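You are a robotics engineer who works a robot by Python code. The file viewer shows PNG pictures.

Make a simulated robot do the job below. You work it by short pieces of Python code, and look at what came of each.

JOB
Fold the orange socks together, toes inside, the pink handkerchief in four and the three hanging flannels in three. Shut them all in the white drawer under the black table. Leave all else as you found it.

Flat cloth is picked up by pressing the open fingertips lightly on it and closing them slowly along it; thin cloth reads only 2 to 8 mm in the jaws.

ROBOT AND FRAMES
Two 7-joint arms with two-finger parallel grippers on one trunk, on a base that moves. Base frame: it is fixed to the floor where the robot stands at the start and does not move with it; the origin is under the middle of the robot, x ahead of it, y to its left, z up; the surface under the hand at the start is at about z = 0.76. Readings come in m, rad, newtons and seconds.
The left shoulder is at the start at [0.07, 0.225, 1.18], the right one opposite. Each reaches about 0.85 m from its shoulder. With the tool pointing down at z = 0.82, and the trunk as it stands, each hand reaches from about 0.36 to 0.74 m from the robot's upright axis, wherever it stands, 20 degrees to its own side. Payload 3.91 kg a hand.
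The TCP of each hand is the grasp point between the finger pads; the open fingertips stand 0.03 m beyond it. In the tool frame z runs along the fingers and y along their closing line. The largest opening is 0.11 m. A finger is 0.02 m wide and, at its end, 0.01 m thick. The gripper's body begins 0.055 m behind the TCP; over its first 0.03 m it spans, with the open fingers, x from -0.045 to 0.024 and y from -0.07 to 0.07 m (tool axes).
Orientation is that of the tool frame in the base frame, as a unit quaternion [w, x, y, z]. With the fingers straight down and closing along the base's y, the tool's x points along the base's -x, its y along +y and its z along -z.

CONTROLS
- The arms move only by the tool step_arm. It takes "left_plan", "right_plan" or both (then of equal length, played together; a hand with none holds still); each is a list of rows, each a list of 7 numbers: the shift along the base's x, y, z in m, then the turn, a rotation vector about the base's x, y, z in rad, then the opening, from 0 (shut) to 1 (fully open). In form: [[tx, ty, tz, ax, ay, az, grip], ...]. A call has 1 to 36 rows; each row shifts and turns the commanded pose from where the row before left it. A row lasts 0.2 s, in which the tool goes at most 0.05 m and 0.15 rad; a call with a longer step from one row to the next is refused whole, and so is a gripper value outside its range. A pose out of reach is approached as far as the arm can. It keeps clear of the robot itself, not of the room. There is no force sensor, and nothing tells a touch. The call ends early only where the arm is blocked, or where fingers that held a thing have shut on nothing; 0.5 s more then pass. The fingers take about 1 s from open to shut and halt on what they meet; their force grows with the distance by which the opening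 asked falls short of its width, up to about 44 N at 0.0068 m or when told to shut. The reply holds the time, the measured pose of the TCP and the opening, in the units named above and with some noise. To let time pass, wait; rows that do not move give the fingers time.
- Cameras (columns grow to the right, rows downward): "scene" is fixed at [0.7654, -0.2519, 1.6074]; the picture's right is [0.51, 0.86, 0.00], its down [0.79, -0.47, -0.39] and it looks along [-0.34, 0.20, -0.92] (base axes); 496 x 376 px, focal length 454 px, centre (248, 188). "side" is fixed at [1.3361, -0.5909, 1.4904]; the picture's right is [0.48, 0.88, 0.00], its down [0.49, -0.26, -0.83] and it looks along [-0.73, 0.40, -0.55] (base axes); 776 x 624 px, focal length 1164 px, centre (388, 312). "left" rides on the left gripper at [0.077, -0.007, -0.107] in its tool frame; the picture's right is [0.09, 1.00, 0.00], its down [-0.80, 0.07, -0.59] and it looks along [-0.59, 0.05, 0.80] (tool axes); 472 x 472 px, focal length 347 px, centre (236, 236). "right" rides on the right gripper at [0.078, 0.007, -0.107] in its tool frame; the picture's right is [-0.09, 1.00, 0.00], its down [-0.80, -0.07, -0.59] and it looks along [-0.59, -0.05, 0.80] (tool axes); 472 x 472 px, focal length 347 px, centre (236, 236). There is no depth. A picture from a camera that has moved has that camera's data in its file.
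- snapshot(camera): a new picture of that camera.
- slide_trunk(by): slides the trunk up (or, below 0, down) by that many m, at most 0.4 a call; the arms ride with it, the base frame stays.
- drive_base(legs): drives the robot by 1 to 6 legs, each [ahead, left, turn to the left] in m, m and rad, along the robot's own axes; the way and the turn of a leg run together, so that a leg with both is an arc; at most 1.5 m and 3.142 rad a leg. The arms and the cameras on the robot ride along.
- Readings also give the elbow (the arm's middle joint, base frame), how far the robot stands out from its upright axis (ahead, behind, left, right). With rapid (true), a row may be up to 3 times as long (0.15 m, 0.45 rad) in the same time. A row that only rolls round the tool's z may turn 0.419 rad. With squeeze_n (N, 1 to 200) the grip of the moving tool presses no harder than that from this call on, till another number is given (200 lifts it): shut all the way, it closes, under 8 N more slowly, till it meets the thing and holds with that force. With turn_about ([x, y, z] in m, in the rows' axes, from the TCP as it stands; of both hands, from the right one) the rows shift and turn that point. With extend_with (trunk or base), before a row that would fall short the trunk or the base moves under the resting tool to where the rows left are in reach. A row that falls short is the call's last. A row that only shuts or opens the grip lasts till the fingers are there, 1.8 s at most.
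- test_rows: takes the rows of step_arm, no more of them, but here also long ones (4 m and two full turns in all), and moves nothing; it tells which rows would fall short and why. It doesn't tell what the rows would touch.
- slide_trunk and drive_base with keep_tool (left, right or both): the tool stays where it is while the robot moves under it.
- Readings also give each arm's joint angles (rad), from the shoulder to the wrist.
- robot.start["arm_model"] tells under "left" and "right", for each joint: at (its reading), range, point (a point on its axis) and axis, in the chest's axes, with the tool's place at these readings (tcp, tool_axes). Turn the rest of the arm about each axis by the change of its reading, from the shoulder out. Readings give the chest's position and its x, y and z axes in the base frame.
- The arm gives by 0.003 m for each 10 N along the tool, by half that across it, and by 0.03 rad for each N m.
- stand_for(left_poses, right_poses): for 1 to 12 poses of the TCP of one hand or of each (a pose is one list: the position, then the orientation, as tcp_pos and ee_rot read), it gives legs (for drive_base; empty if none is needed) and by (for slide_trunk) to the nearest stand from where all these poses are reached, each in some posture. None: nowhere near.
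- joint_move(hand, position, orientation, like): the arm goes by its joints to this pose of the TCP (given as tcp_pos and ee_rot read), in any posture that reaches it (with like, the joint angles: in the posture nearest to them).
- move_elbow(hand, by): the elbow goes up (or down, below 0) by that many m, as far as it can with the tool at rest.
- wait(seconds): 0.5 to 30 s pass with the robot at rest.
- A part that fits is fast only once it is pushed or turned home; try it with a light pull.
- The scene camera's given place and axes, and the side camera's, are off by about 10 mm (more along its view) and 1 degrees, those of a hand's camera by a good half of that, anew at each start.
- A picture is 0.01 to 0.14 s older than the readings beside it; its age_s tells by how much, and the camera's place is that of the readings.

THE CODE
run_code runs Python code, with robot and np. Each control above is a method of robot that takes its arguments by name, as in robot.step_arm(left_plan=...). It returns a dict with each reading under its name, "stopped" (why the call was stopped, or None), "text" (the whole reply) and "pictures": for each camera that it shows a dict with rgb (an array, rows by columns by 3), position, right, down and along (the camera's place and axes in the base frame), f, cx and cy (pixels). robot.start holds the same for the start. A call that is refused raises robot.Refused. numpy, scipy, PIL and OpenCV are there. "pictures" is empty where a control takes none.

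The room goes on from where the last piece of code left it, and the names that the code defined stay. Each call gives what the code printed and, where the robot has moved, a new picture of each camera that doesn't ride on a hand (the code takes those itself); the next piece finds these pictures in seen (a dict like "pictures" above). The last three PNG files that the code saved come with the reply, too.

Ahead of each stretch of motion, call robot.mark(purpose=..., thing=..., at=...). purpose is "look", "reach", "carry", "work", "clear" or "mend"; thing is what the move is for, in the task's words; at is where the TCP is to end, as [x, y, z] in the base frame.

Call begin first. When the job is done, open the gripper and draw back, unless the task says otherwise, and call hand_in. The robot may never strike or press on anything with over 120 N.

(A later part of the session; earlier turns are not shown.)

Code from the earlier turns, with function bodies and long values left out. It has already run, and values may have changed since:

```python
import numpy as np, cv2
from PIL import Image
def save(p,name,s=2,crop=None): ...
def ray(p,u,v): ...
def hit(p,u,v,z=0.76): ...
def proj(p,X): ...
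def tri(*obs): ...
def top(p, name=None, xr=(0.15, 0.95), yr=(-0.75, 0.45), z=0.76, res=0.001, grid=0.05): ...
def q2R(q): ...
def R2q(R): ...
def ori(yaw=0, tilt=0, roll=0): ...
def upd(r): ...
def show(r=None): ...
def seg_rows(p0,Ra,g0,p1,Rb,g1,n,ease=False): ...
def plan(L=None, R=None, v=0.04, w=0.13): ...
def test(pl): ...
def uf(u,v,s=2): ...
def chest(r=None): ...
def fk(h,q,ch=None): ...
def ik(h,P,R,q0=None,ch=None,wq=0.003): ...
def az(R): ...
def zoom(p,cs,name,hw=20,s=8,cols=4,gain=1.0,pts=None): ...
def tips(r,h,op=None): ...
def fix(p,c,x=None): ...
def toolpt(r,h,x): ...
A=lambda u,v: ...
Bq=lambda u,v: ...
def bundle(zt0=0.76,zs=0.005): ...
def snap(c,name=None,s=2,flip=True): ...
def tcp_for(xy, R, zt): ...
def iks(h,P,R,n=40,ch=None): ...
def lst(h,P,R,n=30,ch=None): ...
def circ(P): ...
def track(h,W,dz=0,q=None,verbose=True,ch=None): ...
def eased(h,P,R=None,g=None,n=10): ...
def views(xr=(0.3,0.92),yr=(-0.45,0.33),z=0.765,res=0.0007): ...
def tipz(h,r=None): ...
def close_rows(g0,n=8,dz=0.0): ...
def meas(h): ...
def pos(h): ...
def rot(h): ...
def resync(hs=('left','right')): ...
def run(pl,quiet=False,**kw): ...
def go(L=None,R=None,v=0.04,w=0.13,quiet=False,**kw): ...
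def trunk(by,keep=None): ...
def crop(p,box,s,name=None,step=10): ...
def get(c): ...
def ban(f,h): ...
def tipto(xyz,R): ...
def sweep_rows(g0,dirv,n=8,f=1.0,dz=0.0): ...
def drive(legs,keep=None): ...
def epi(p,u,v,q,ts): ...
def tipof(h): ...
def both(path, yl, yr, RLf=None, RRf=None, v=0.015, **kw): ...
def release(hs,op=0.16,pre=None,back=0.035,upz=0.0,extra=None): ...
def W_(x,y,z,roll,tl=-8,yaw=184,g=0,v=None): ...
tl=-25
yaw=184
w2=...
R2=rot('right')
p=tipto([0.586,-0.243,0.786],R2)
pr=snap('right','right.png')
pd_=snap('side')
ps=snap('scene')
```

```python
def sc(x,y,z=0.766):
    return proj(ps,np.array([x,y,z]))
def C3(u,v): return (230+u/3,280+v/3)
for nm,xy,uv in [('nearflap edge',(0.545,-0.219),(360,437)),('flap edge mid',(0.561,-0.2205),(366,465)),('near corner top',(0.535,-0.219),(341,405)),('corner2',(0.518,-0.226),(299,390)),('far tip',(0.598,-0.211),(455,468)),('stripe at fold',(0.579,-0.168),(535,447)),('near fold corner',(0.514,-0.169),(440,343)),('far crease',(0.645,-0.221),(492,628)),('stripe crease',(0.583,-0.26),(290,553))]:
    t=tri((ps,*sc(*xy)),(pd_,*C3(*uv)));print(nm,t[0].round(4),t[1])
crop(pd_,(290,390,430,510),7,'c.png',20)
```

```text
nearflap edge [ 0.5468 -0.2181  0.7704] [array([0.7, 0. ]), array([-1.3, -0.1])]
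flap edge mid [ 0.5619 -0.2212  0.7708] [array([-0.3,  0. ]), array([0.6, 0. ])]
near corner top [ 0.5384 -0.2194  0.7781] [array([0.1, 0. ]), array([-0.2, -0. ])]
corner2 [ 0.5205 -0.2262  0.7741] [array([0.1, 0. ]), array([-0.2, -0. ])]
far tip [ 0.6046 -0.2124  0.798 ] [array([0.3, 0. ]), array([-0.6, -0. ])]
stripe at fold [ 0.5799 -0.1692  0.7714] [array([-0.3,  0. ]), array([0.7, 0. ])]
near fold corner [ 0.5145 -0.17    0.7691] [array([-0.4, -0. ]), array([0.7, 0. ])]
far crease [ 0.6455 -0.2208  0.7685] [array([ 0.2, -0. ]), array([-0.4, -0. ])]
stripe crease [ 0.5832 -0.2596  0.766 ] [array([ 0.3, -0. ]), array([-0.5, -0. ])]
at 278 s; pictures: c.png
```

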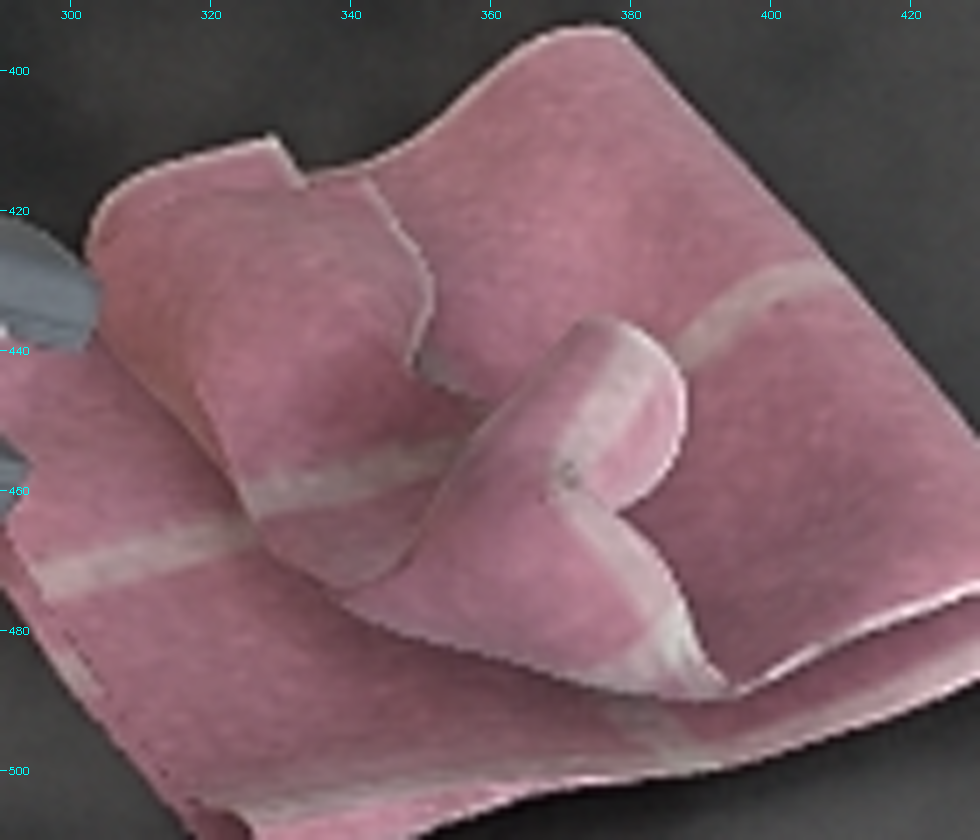

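```python
for yaw in (93,273):
    Rv=ori(yaw,0,0);g=0.56
    Rm=ori((184+yaw)/2,0,-22)
    w3=[(tipto([0.578,-0.27,0.84],Rm),Rm,0.4),(tipto([0.572,-0.205,0.835],Rv),Rv,g),(tipto([0.571,-0.186,0.805],Rv),Rv,g,0.02),(tipto([0.571,-0.188,0.773],Rv),Rv,g,0.015),(tipto([0.571,-0.2,0.768],Rv),Rv,g,0.008),(tipto([0.575,-0.29,0.769],Rv),Rv,g,0.01),(tipto([0.576,-0.305,0.80],Rv),Rv,g,0.02)]
    pl=plan(R=w3,w=0.14);print(yaw,len(pl['right_plan']),robot.test_rows(**pl)['text'][:300])
```

```text
93 34 every row is in reach
273 33 right hand would fall short: row 4, 5, 6, 7, 8, 22, 24, 26, 28, 30 (row 4: joint 3 at its end (1 is at the shoulder); short by 0.004 m and 0.07 rad; another posture of the arm reaches the last pose; with extend_with the robot looks for a place from which the rows are in reach)
at 278 s; pictures: scene, side
```

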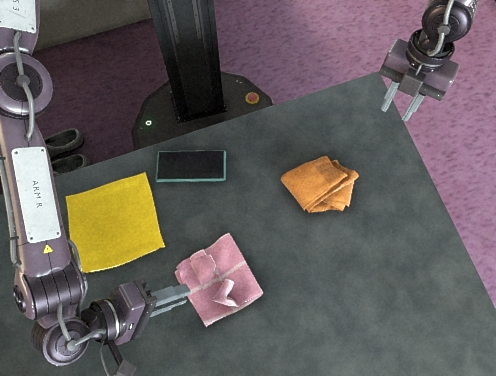

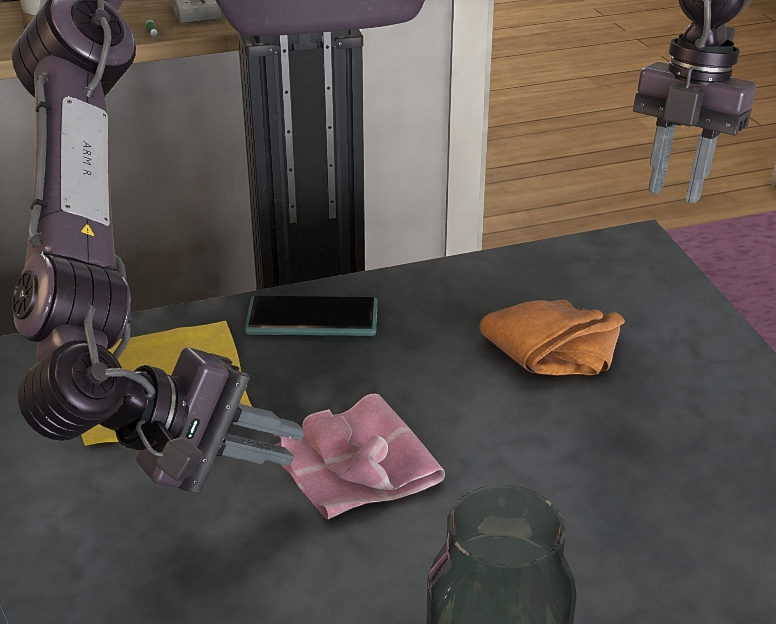

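```python
robot.mark(purpose='work',thing='pink handkerchief',at=[0.573,-0.245,0.799])
yaw=93;Rv=ori(yaw,0,0);g=0.56;Rm=ori((184+yaw)/2,0,-22)
w3=[(tipto([0.578,-0.27,0.84],Rm),Rm,0.4),(tipto([0.572,-0.205,0.835],Rv),Rv,g),(tipto([0.571,-0.186,0.805],Rv),Rv,g,0.02),(tipto([0.571,-0.188,0.773],Rv),Rv,g,0.015),(tipto([0.571,-0.2,0.768],Rv),Rv,g,0.008),(tipto([0.573,-0.245,0.7685],Rv),Rv,g,0.01)]
go(R=w3,w=0.14)
pr=snap('right','right.png');pd_=snap('side');crop(pd_,(250,340,470,540),4.5,'c.png',20)
```

```text
right lag mm [-0.3 -0.5  0.3] tipz 0.7685
left [0.5013 0.201  0.9287] yaw/tilt/roll [-60.    9.7  -0.2] open 0.0308 J [ 1.9   1.3  -1.91  2.01 -1.35  0.09  1.48] elb [0.284, 0.454, 1.2059]
right [ 0.5727 -0.2455  0.7988] yaw/tilt/roll [93.1  0.1  0.4] open 0.0619 J [ 1.54  0.07 -2.08  0.78 -1.17  0.34  0.48] elb [0.303, -0.312, 1.161]
base [0.0031, 0.0007, -0.25] chest z 1.1806 t 284.4 stopped None
at 285 s; pictures: scene, side, right.png, c.png
```

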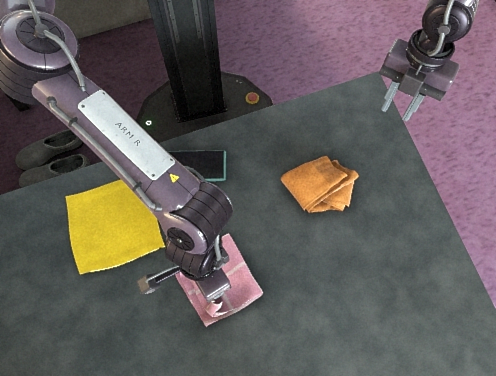

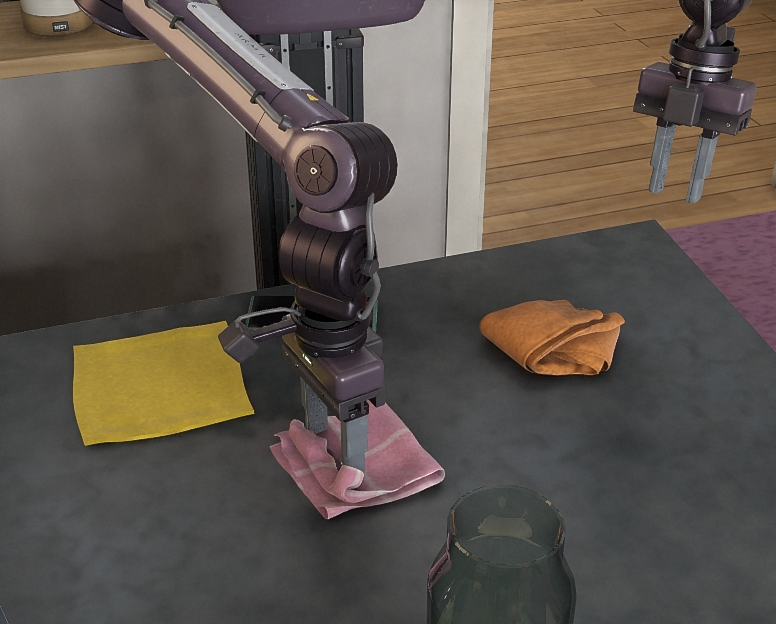

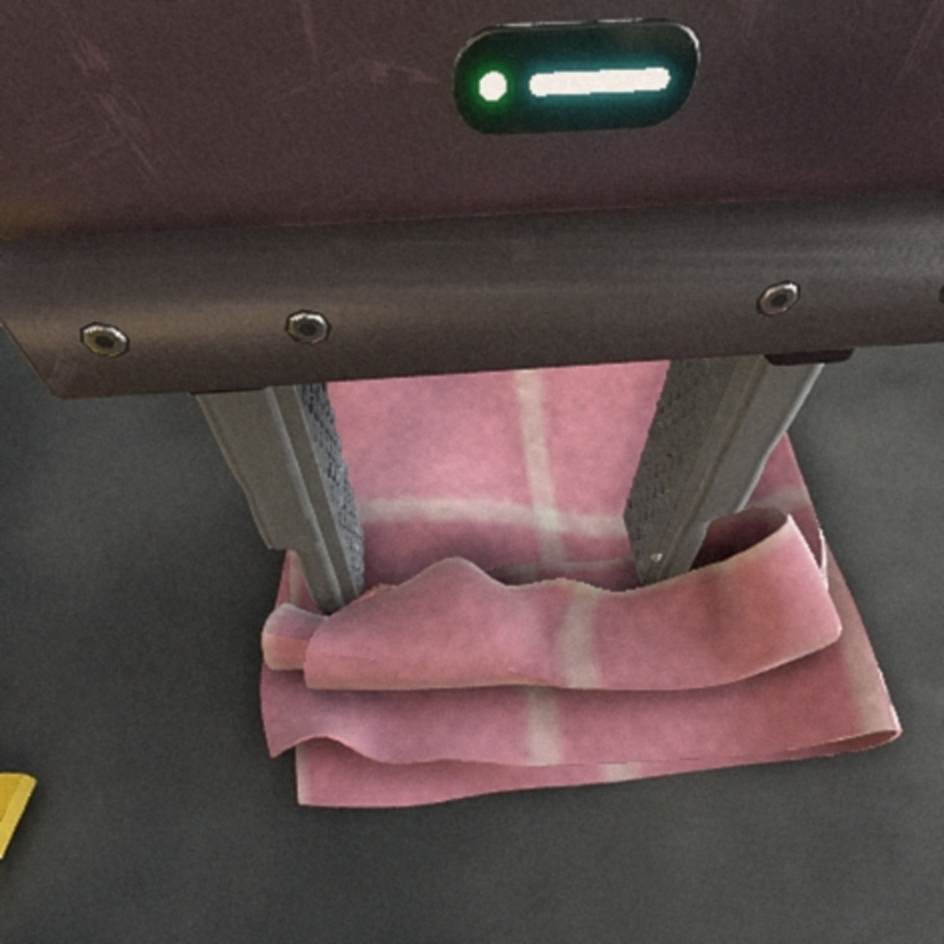

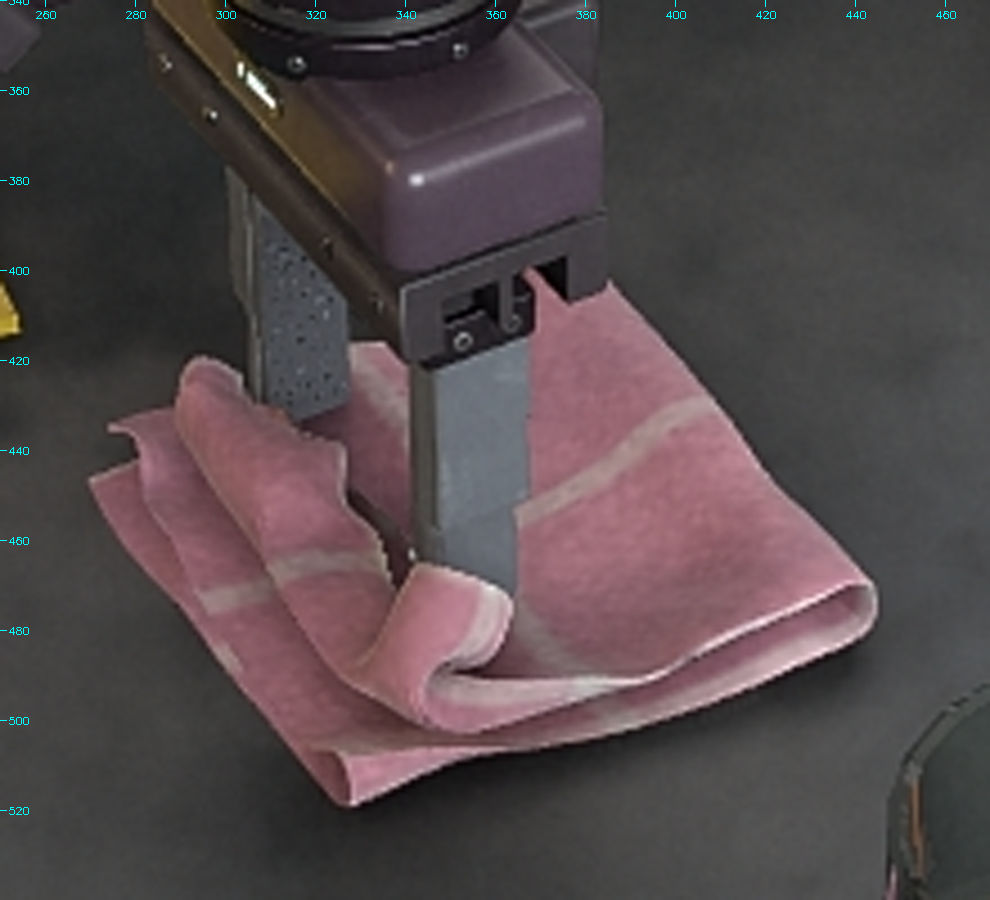

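```python
robot.mark(purpose='work',thing='pink handkerchief',at=[0.579,-0.31,0.84])
go(R=[(tipto([0.578,-0.275,0.7685],Rv),Rv,0.68,0.008),(tipto([0.58,-0.302,0.769],Rv),Rv,0.72,0.008),(tipto([0.58,-0.315,0.785],Rv),Rv,0.72,0.012),(tipto([0.578,-0.32,0.83],Rv),Rv,0.72,0.025)])
pr=snap('right','right.png');pd_=snap('side');crop(pd_,(250,340,470,540),4.5,'c.png',20)
top(pr,'t1.png',xr=(0.46,0.70),yr=(-0.34,-0.10),z=0.766,res=0.0003,grid=0.02)
```

```text
right lag mm [0.2 0.2 0.5] tipz 0.8301
left [0.5011 0.201  0.9287] yaw/tilt/roll [-60.    9.8  -0.2] open 0.0308 J [ 1.9   1.31 -1.91  2.01 -1.35  0.09  1.48] elb [0.284, 0.454, 1.2059]
right [ 0.5782 -0.3198  0.8605] yaw/tilt/roll [93.1 -0.1  0.5] open 0.079 J [ 1.65  0.18 -2.1   0.77 -1.26  0.42  0.34] elb [0.293, -0.344, 1.195]
base [0.0031, 0.0007, -0.25] chest z 1.1806 t 287.4 stopped None
at 287 s; pictures: scene, side, right.png, c.png, t1.png
```

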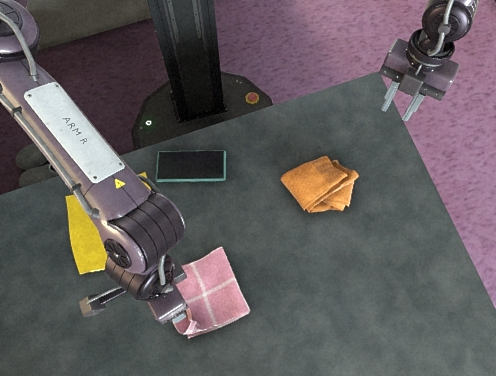

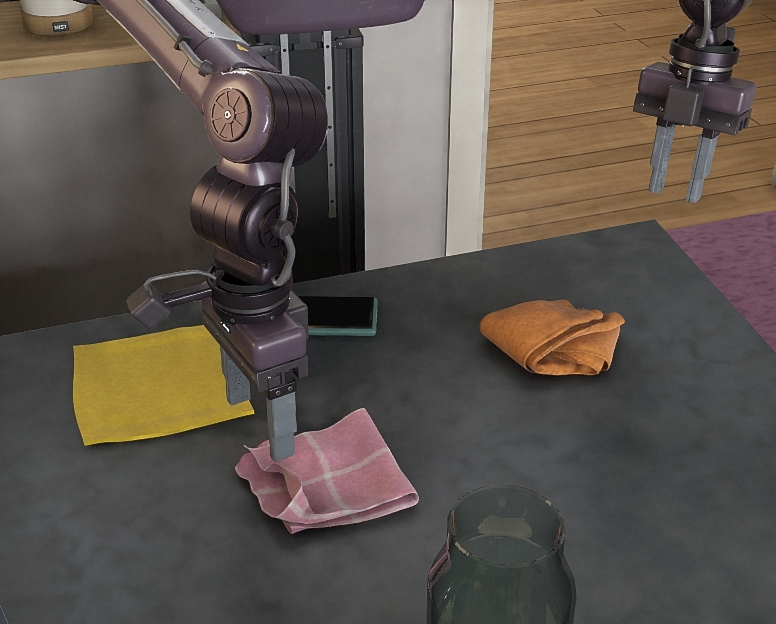

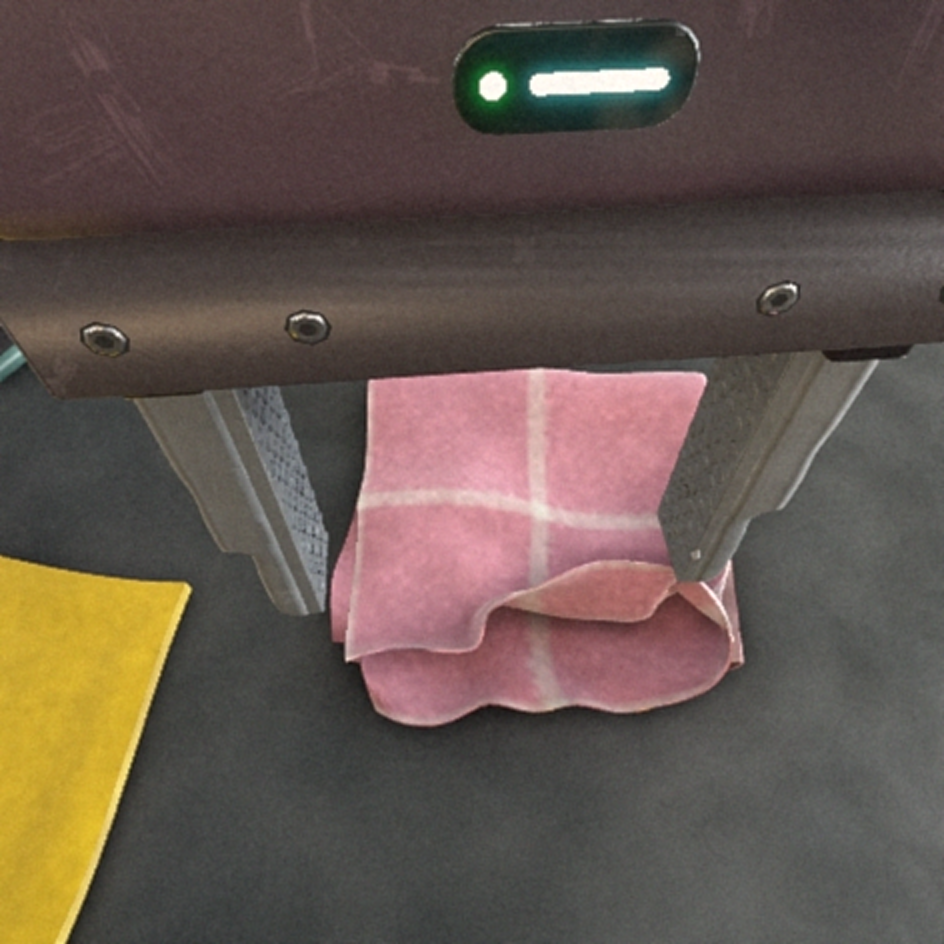

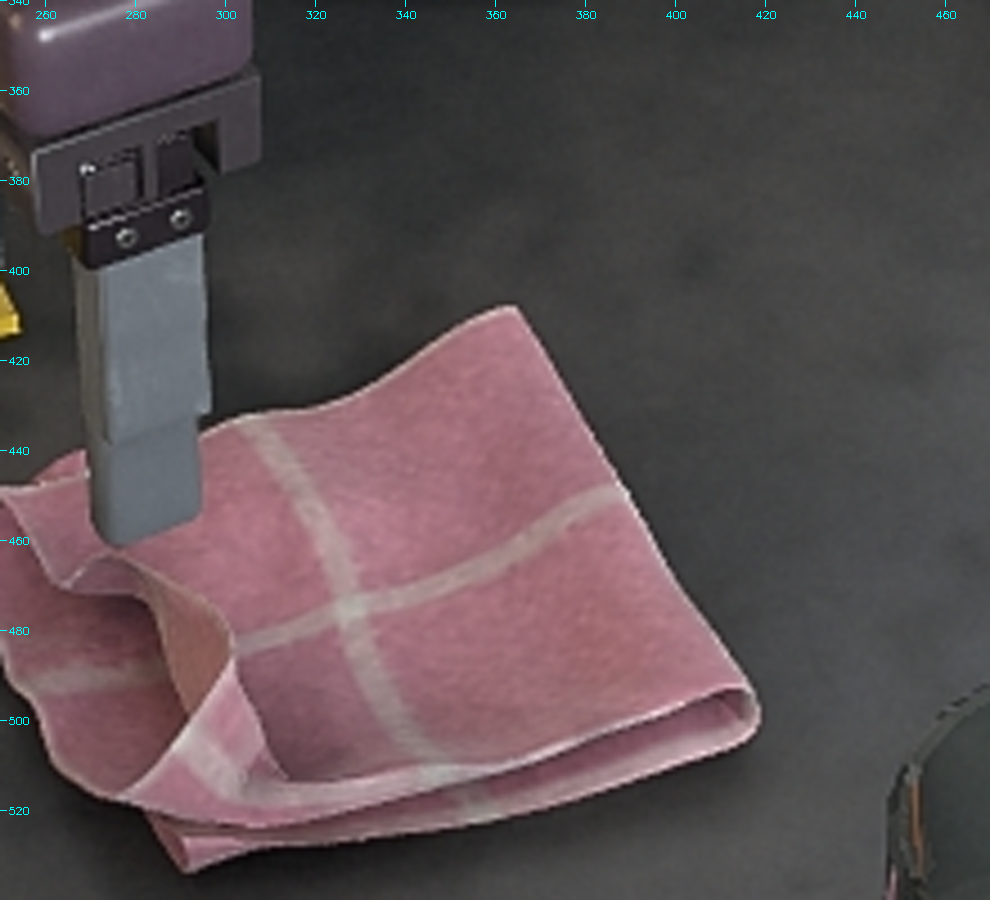

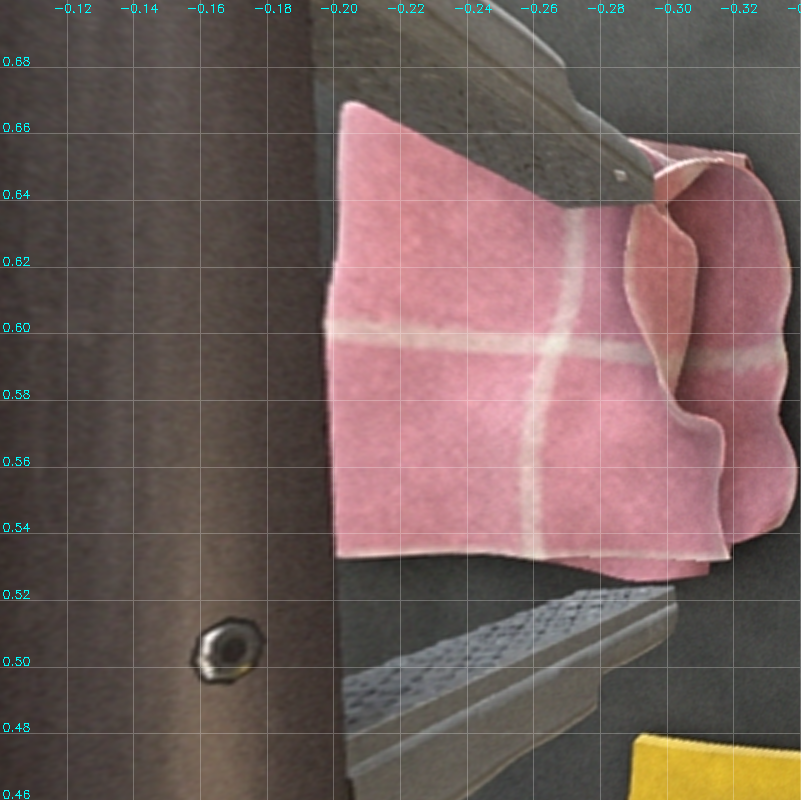

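```python
def C4(u,v): return (250+u/4.5,340+v/4.5)
for nm,a,b in [('far top',(675,586),(235,655)),('mid',(500,603),(118,558)),('near kink',(478,650),(65,586)),('cross',(539,513),(348,607))]:
    t=tri((pr,*uf(*a)),(pd_,*C4(*b)));print(nm,t[0].round(4),t[1])
```

```text
far top [ 0.6294 -0.3068  0.7936] [array([0.9, 6.4]), array([-3.2,  2.6])]
mid [ 0.5799 -0.3086  0.7833] [array([0.1, 1.2]), array([-0.6,  0.5])]
near kink [ 0.573  -0.3185  0.774 ] [array([0.1, 2.2]), array([-1.1,  0.8])]
cross [ 0.5964 -0.2654  0.7647] [array([0.3, 1.4]), array([-0.7,  0.8])]
at 287 s; pictures: none, as the robot has not moved
```

```python
robot.mark(purpose='work',thing='pink handkerchief',at=[0.617,-0.315,0.795])
g=0.2
go(R=[(tipto([0.605,-0.28,0.82],Rv),Rv,0.3,0.025),(tipto([0.617,-0.27,0.795],Rv),Rv,g,0.015),(tipto([0.617,-0.278,0.777],Rv),Rv,g,0.012),(tipto([0.618,-0.305,0.774],Rv),Rv,g,0.008),(tipto([0.618,-0.318,0.772],Rv),Rv,g,0.007),(tipto([0.618,-0.319,0.7635],Rv),Rv,g,0.004),(None,None,g),(None,None,g),(tipto([0.618,-0.319,0.78],Rv),Rv,g,0.008),(tipto([0.61,-0.33,0.84],Rv),Rv,g,0.03)])
pr=snap('right','right.png');pd_=snap('side');crop(pd_,(220,360,440,560),4.5,'c.png',20)
```

```text
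NOT RUN: right hand would fall short: row 5, 7, 10, 15 (row 5: joint 3 at its end (1 is at the shoulder); short by 0.011 m and 0.0 rad; another posture of the arm reaches the last pose; with extend_with the robot looks for a place from which the rows are in reach)
Traceback (most recent call last):
  File "code101", line 3, in <module>
    go(R=[(tipto([0.605,-0.28,0.82],Rv),Rv,0.3,0.025),(tipto([0.617,-0.27,0.795],Rv),Rv,g,0.015),(tipto([0.617,-0.278,0.777],Rv),Rv,g,0.012),(tipto([0.618,-0.305,0.774],Rv),Rv,g,0.008),(tipto([0.618,-0.318,0.772],Rv),Rv,g,0.007),(tipto([0.618,-0.319,0.7635],Rv),Rv,g,0.004),(None,None,g),(None,None,g),(tipto([0.618,-0.319,0.78],Rv),Rv,g,0.008),(tipto([0.61,-0.33,0.84],Rv),Rv,g,0.03)])
    ~~^^^^^^^^^^^^^^^^^^^^^^^^^^^^^^^^^^^^^^^^^^^^^^^^^^^^^^^^^^^^^^^^^^^^^^^^^^^^^^^^^^^^^^^^^^^^^^^^^^^^^^^^^^^^^^^^^^^^^^^^^^^^^^^^^^^^^^^^^^^^^^^^^^^^^^^^^^^^^^^^^^^^^^^^^^^^^^^^^^^^^^^^^^^^^^^^^^^^^^^^^^^^^^^^^^^^^^^^^^^^^^^^^^^^^^^^^^^^^^^^^^^^^^^^^^^^^^^^^^^^^^^^^^^^^^^^^^^^^^^^^^^^^^^^^^^^^^^^^^^^^^^^^^^^^^^^^^^^^^^^^^^^^^^^^^^^^^^^^^^^^^^^^^^^^^^^^^^^^^^^^^^^^^^^^^^^^^^^^^^^
  File "code29", line 24, in go
    if 'every row' not in r['text']: print('NOT RUN:',r['text']);raise RuntimeError('short')
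                                                                 ^^^^^^^^^^^^^^^^^^^^^^^^^^^
RuntimeError: short
at 287 s; pictures: scene, side
```

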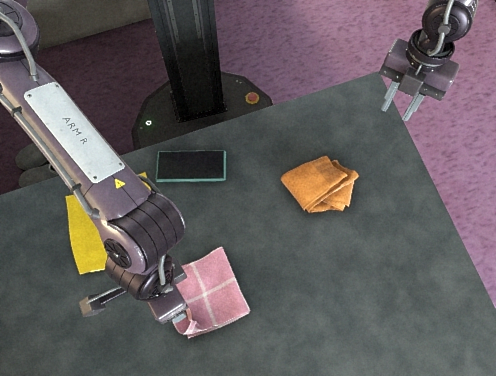

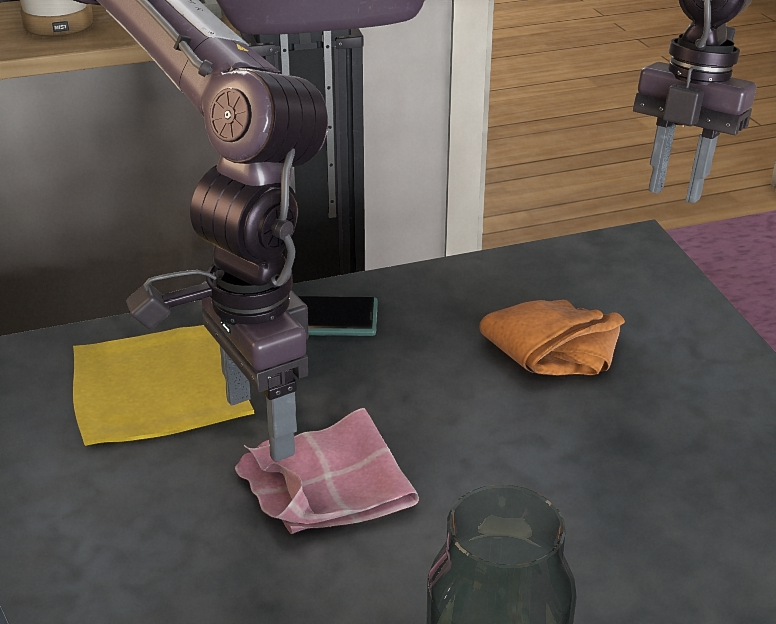

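```python
g=0.14;Rw=ori(93,0,-7)
go(R=[(tipto([0.608,-0.28,0.82],Rw),Rw,0.3,0.025),(tipto([0.619,-0.27,0.795],Rw),Rw,g,0.015),(tipto([0.619,-0.278,0.778],Rw),Rw,g,0.012),(tipto([0.62,-0.305,0.775],Rw),Rw,g,0.008),(tipto([0.62,-0.318,0.773],Rw),Rw,g,0.007),(tipto([0.62,-0.319,0.7645],Rw),Rw,g,0.004),(None,None,g),(None,None,g),(tipto([0.62,-0.319,0.78],Rw),Rw,g,0.008),(tipto([0.61,-0.33,0.84],Rw),Rw,g,0.03)])
pr=snap('right','right.png');pd_=snap('side');crop(pd_,(220,360,440,560),4.5,'c.png',20)
```

```text
right lag mm [ 0.8 -0.2  1.2] tipz 0.8391
left [0.501  0.201  0.9288] yaw/tilt/roll [-60.    9.8  -0.2] open 0.0308 J [ 1.9   1.31 -1.91  2.01 -1.35  0.09  1.48] elb [0.284, 0.454, 1.2059]
right [ 0.6071 -0.3304  0.871 ] yaw/tilt/roll [93.1 -0.1 -6.6] open 0.0156 J [ 1.65  0.22 -2.04  0.76 -1.18  0.34  0.32] elb [0.289, -0.354, 1.194]
base [0.0031, 0.0007, -0.25] chest z 1.1806 t 292.2 stopped None
at 292 s; pictures: scene, side, right.png, c.png
```

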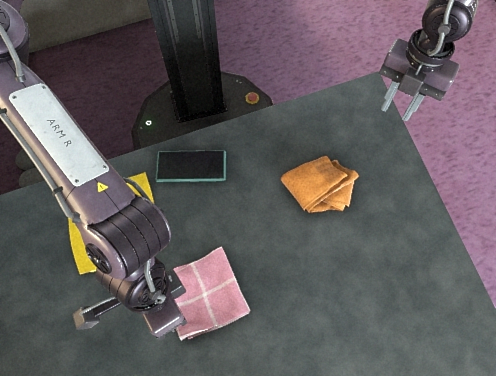

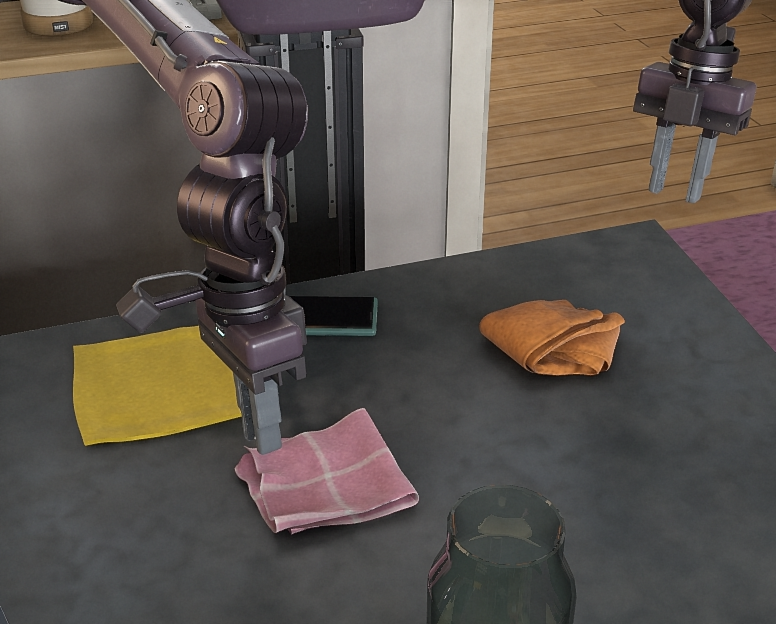

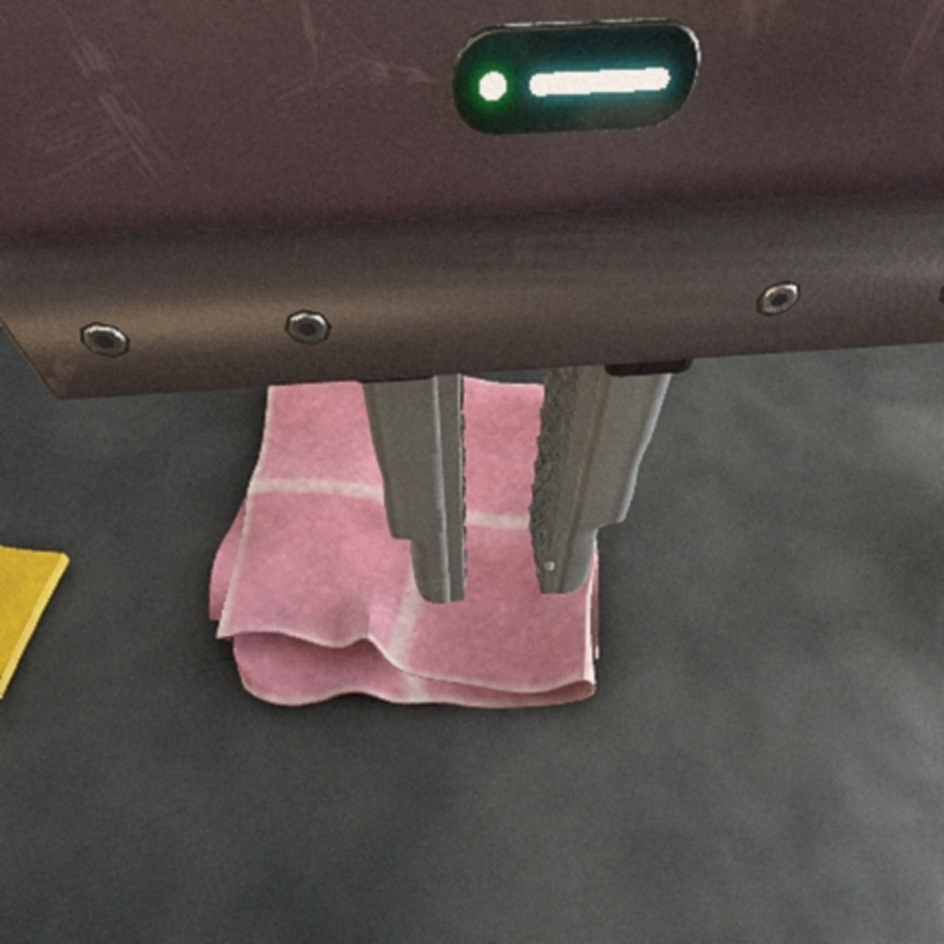

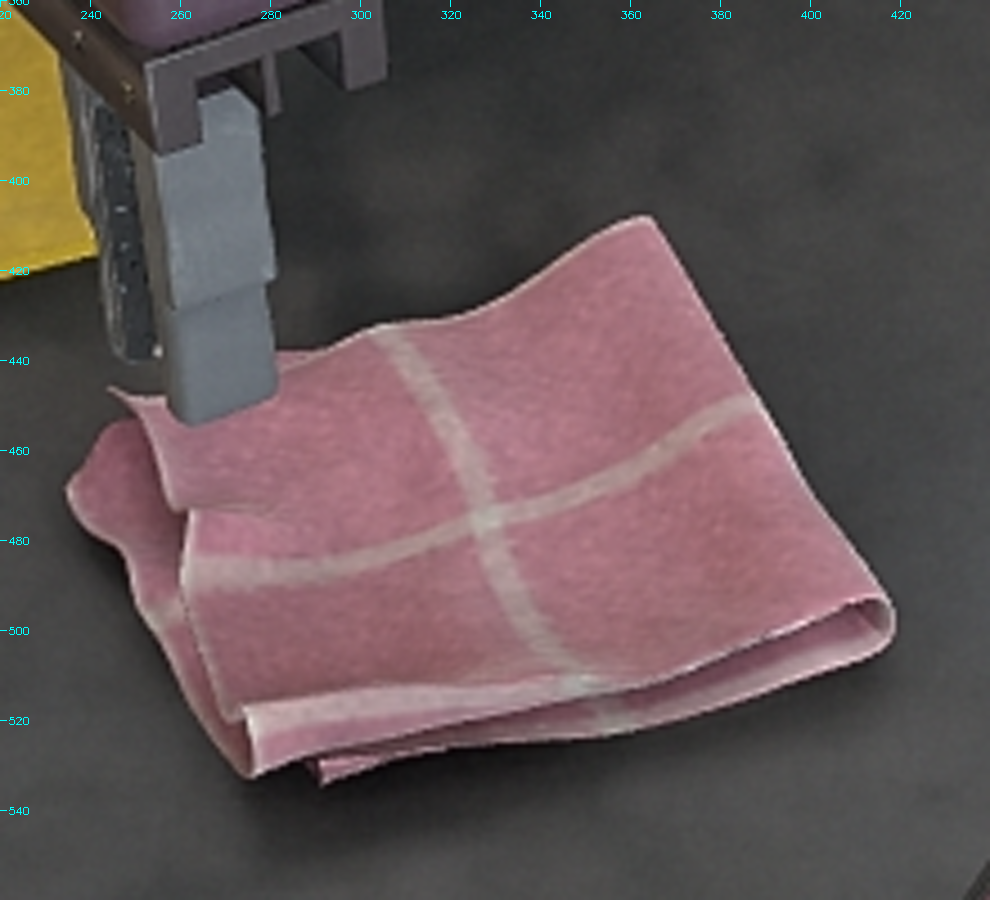

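```python
for P1,P2,P3 in [((0.46,0.42,1.08),(0.33,0.52,1.15),(0.15,0.55,1.15)),((0.50,0.45,1.12),(0.30,0.58,1.2),(0.05,0.6,1.2))]:
  for y1,y2,y3 in [(-110,-65,-15),(-120,-70,-20)]:
    pl=plan(L=[(P1,ori(y1,-103),1.0),(P2,ori(y2,-105),1.0),(P3,ori(y3,-105),1.0)],v=0.05,w=0.148);print(len(pl['left_plan']),robot.test_rows(**pl)['text'][:300])
```

```text
27 left hand would fall short: row 5, 6, 7, 8, 9, 10, 11, 12, 13, 14, 15, 16, 17, 18, 19, 20, 21, 22, 23, 24, 25, 26, 27 (row 5: joint 3, 5 at its end (1 is at the shoulder); short by 0.013 m and 0.105 rad; another posture of the arm reaches the last pose; with extend_with the robot looks for a place f
27 left hand would fall short: row 5, 6, 7, 8, 9, 10, 11, 12, 13, 14, 15, 16, 17, 18, 19, 20, 21, 22, 23, 24, 25, 26, 27 (row 5: joint 3, 5 at its end (1 is at the shoulder); short by 0.012 m and 0.087 rad; another posture of the arm reaches the last pose; with extend_with the robot looks for a place f
27 left hand would fall short: row 5, 6, 7, 8, 9, 10, 11, 12, 13, 14, 15, 16, 17, 18, 19, 20, 21, 22, 23, 24, 25, 26, 27 (row 5: joint 3, 5 at its end (1 is at the shoulder); short by 0.021 m and 0.14 rad; another posture of the arm reaches the last pose; with extend_with the robot looks for a place fr
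27 left hand would fall short: row 5, 6, 7, 8, 9, 10, 11, 12, 13, 14, 15, 16, 17, 18, 19, 20, 21, 22, 23, 24, 25, 26, 27 (row 5: joint 3, 5 at its end (1 is at the shoulder); short by 0.019 m and 0.122 rad; another posture of the arm reaches the last pose; with extend_with the robot looks for a place f
at 292 s; pictures: scene, side
```

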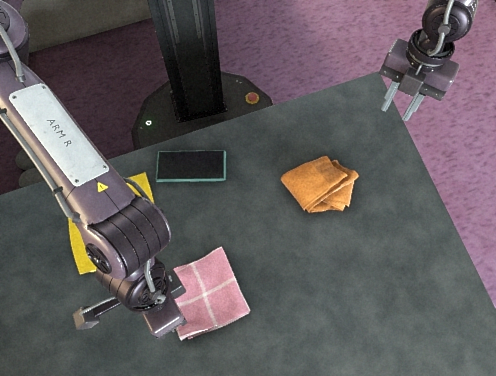

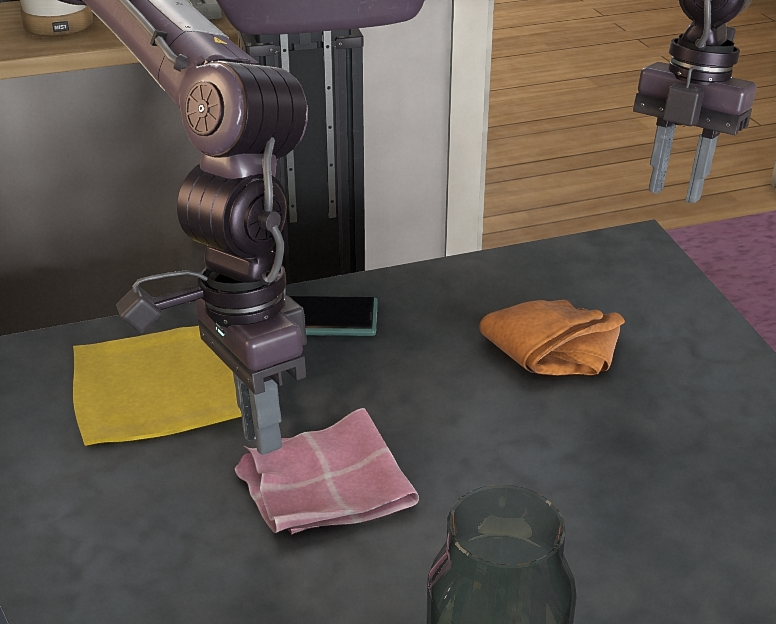

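```python
def pano(ps_,name,az=(200,-20),el=(30,-50),ppd=6):
    A=np.radians(np.arange(az[0],az[1],-1/ppd));E=np.radians(np.arange(el[0],el[1],-1/ppd))
    EE,AA=np.meshgrid(E,A,indexing='ij');D=np.stack([np.cos(EE)*np.cos(AA),np.cos(EE)*np.sin(AA),np.sin(EE)],-1)
    out=np.zeros(D.shape,np.uint8);best=np.full(EE.shape,-1.0)
    for p in ps_:
        a=D@np.array(p['along']);u=p['cx']+p['f']*(D@np.array(p['right']))/np.maximum(a,1e-3);v=p['cy']+p['f']*(D@np.array(p['down']))/np.maximum(a,1e-3)
        H,Wd=p['rgb'].shape[:2];ok=(a>0.1)&(u>1)&(u<Wd-1)&(v>1)&(v<H-1)&(v<292-(u-236)*0.0)
        sc_=np.where(ok,1-abs(u-236)/500,-1)
        im=cv2.remap(np.asarray(p['rgb']),(u-.5).astype(np.float32),(v-.5).astype(np.float32),cv2.INTER_CUBIC)
        m=sc_>best;out[m]=im[m];best[m]=sc_[m]
    for a in range(int(np.ceil(az[1]/10)*10),int(az[0]),10): cv2.putText(out,str(a),(int((az[0]-a)*ppd)-10,12),0,0.4,(0,255,255),1)
    for e in range(int(np.ceil(el[1]/10)*10),int(el[0]),10): cv2.putText(out,str(e),(2,int((el[0]-e)*ppd)+4),0,0.4,(0,255,255),1)
    Image.fromarray(out).save(name)
for wps in ([((0.58,0.36,1.03),ori(-15,45),1.0),((0.52,0.58,1.10),ori(40,62),1.0),((0.2,0.78,1.12),ori(85,62),1.0)],
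            [((0.58,0.36,1.0),ori(-15,45),1.0),((0.50,0.58,1.02),ori(40,62),1.0),((0.15,0.78,1.02),ori(90,62),1.0)],
            [((0.60,0.36,1.0),ori(-20,45),1.0),((0.55,0.62,1.02),ori(35,62),1.0),((0.15,0.85,1.02),ori(90,62),1.0)]):
    pl=plan(L=wps,v=0.05,w=0.148);print(len(pl['left_plan']),robot.test_rows(**pl)['text'][:300])
```

```text
22 every row is in reach
23 left hand would fall short: row 20 (row 20: joint 2 at its end (1 is at the shoulder); short by 0.031 m and 0.07 rad; another posture of the arm reaches the last pose; with extend_with the robot looks for a place from which the rows are in reach)
24 every row is in reach
at 292 s; pictures: scene, side
```

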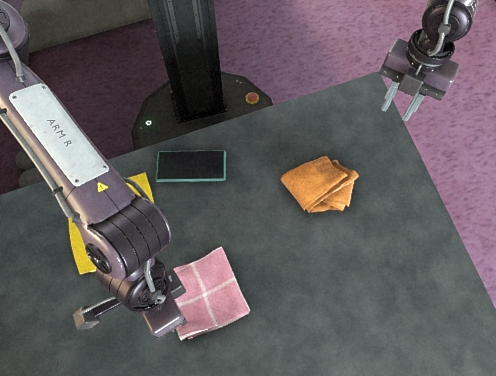

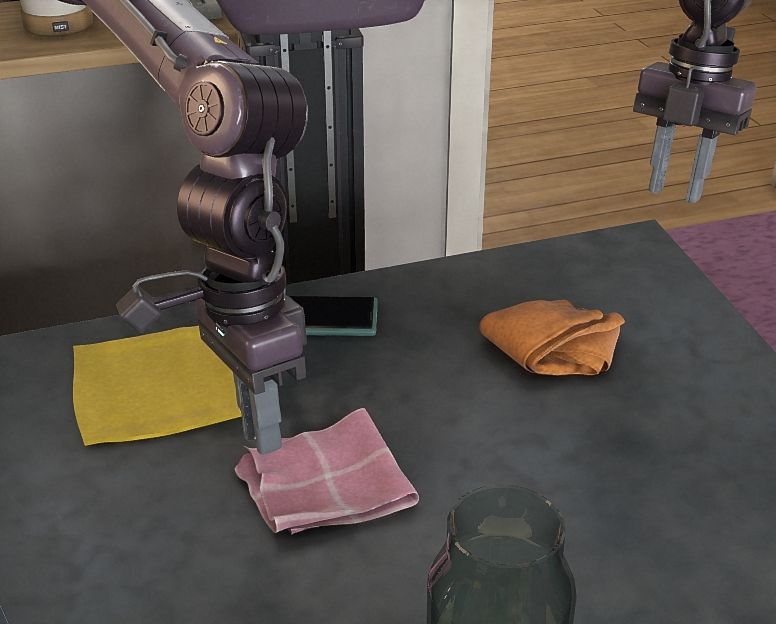

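```python
robot.mark(purpose='look',thing='three hanging flannels',at=[0.52,0.58,1.10])
go(L=[((0.58,0.36,1.03),ori(-15,45),1.0),((0.52,0.58,1.10),ori(50,58),1.0)],v=0.05,w=0.148)
L1=snap('left','left.png')
```

```text
left lag mm [ 0.4 -1.2 -0. ] tipz 1.0753
left [0.5204 0.5788 1.1   ] yaw/tilt/roll [49.5 58.3  0.6] open 0.1098 J [ 2.    1.95 -1.56  1.92 -1.35 -0.87  2.34] elb [0.111, 0.499, 1.142]
right [ 0.6071 -0.3301  0.8705] yaw/tilt/roll [93.1 -0.1 -6.6] open 0.0156 J [ 1.66  0.21 -2.09  0.77 -1.16  0.37  0.34] elb [0.289, -0.353, 1.198]
base [0.0031, 0.0007, -0.25] chest z 1.1806 t 296.1 stopped None
at 296 s; pictures: scene, side, left.png
```

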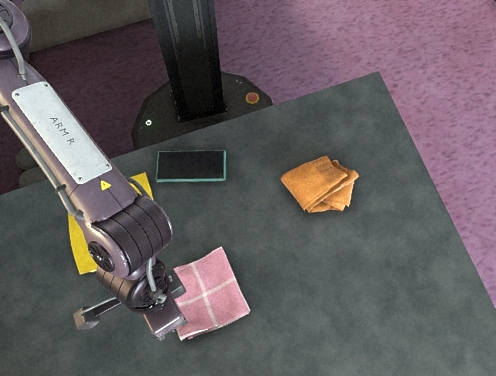

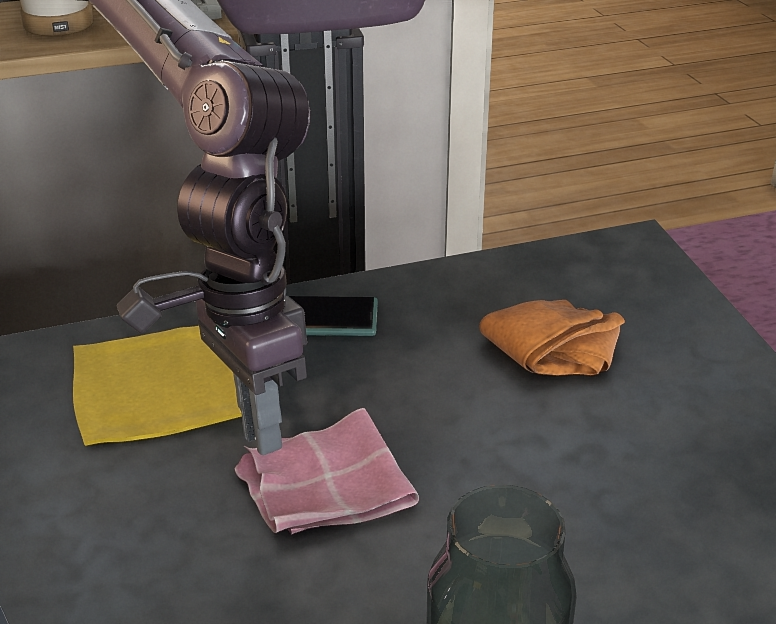

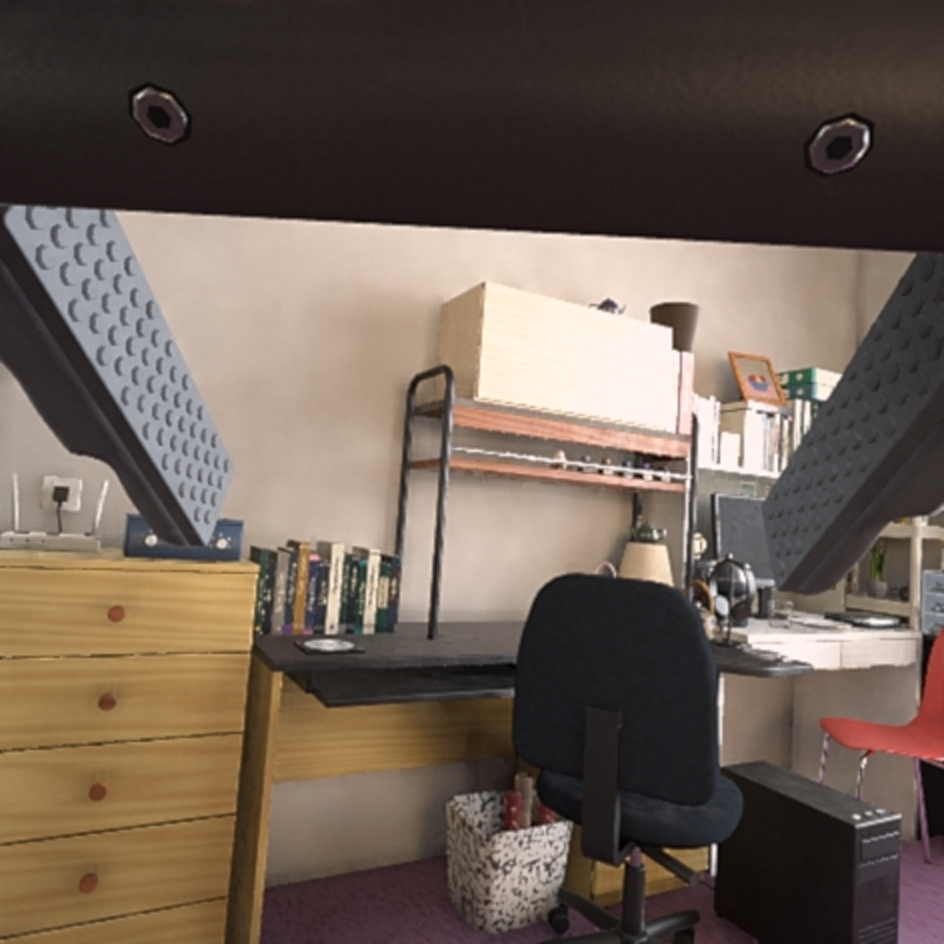

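```python
robot.mark(purpose='look',thing='three hanging flannels',at=[0.05,0.80,1.12])
for wps in ([((0.28,0.76,1.12),ori(85,58),1.0),((0.05,0.80,1.12),ori(112,56),1.0)],[((0.28,0.80,1.12),ori(85,58),1.0),((0.0,0.85,1.12),ori(112,56),1.0)],[((0.28,0.80,1.12),ori(85,58),1.0),((0.05,0.85,1.12),ori(105,56),1.0)]):
    pl=plan(L=wps,v=0.05,w=0.148);t=robot.test_rows(**pl)['text'];print(t[:300])
    if 'every row' in t: run(pl);break
L2=snap('left','left.png')
```

```text
left hand would fall short: row 11, 12 (row 11: joint 2, 5 at its end (1 is at the shoulder); short by 0.021 m and 0.035 rad; another posture of the arm reaches the last pose; with extend_with the robot looks for a place from which the rows are in reach)
every row is in reach
left lag mm [-0.4 -1.7  1.4] tipz 1.0959
left [-4.0000e-04  8.4830e-01  1.1214e+00] yaw/tilt/roll [111.2  56.2   0.8] open 0.1098 J [ 2.04  2.56 -0.98  1.39 -1.09 -1.19  1.62] elb [-0.047, 0.428, 1.08]
right [ 0.6065 -0.3301  0.8706] yaw/tilt/roll [93.1 -0.1 -6.6] open 0.0156 J [ 1.66  0.21 -2.09  0.76 -1.16  0.38  0.34] elb [0.29, -0.351, 1.196]
base [0.0031, 0.0007, -0.25] chest z 1.1789 t 299.8 stopped None
at 300 s; pictures: scene, side, left.png
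```

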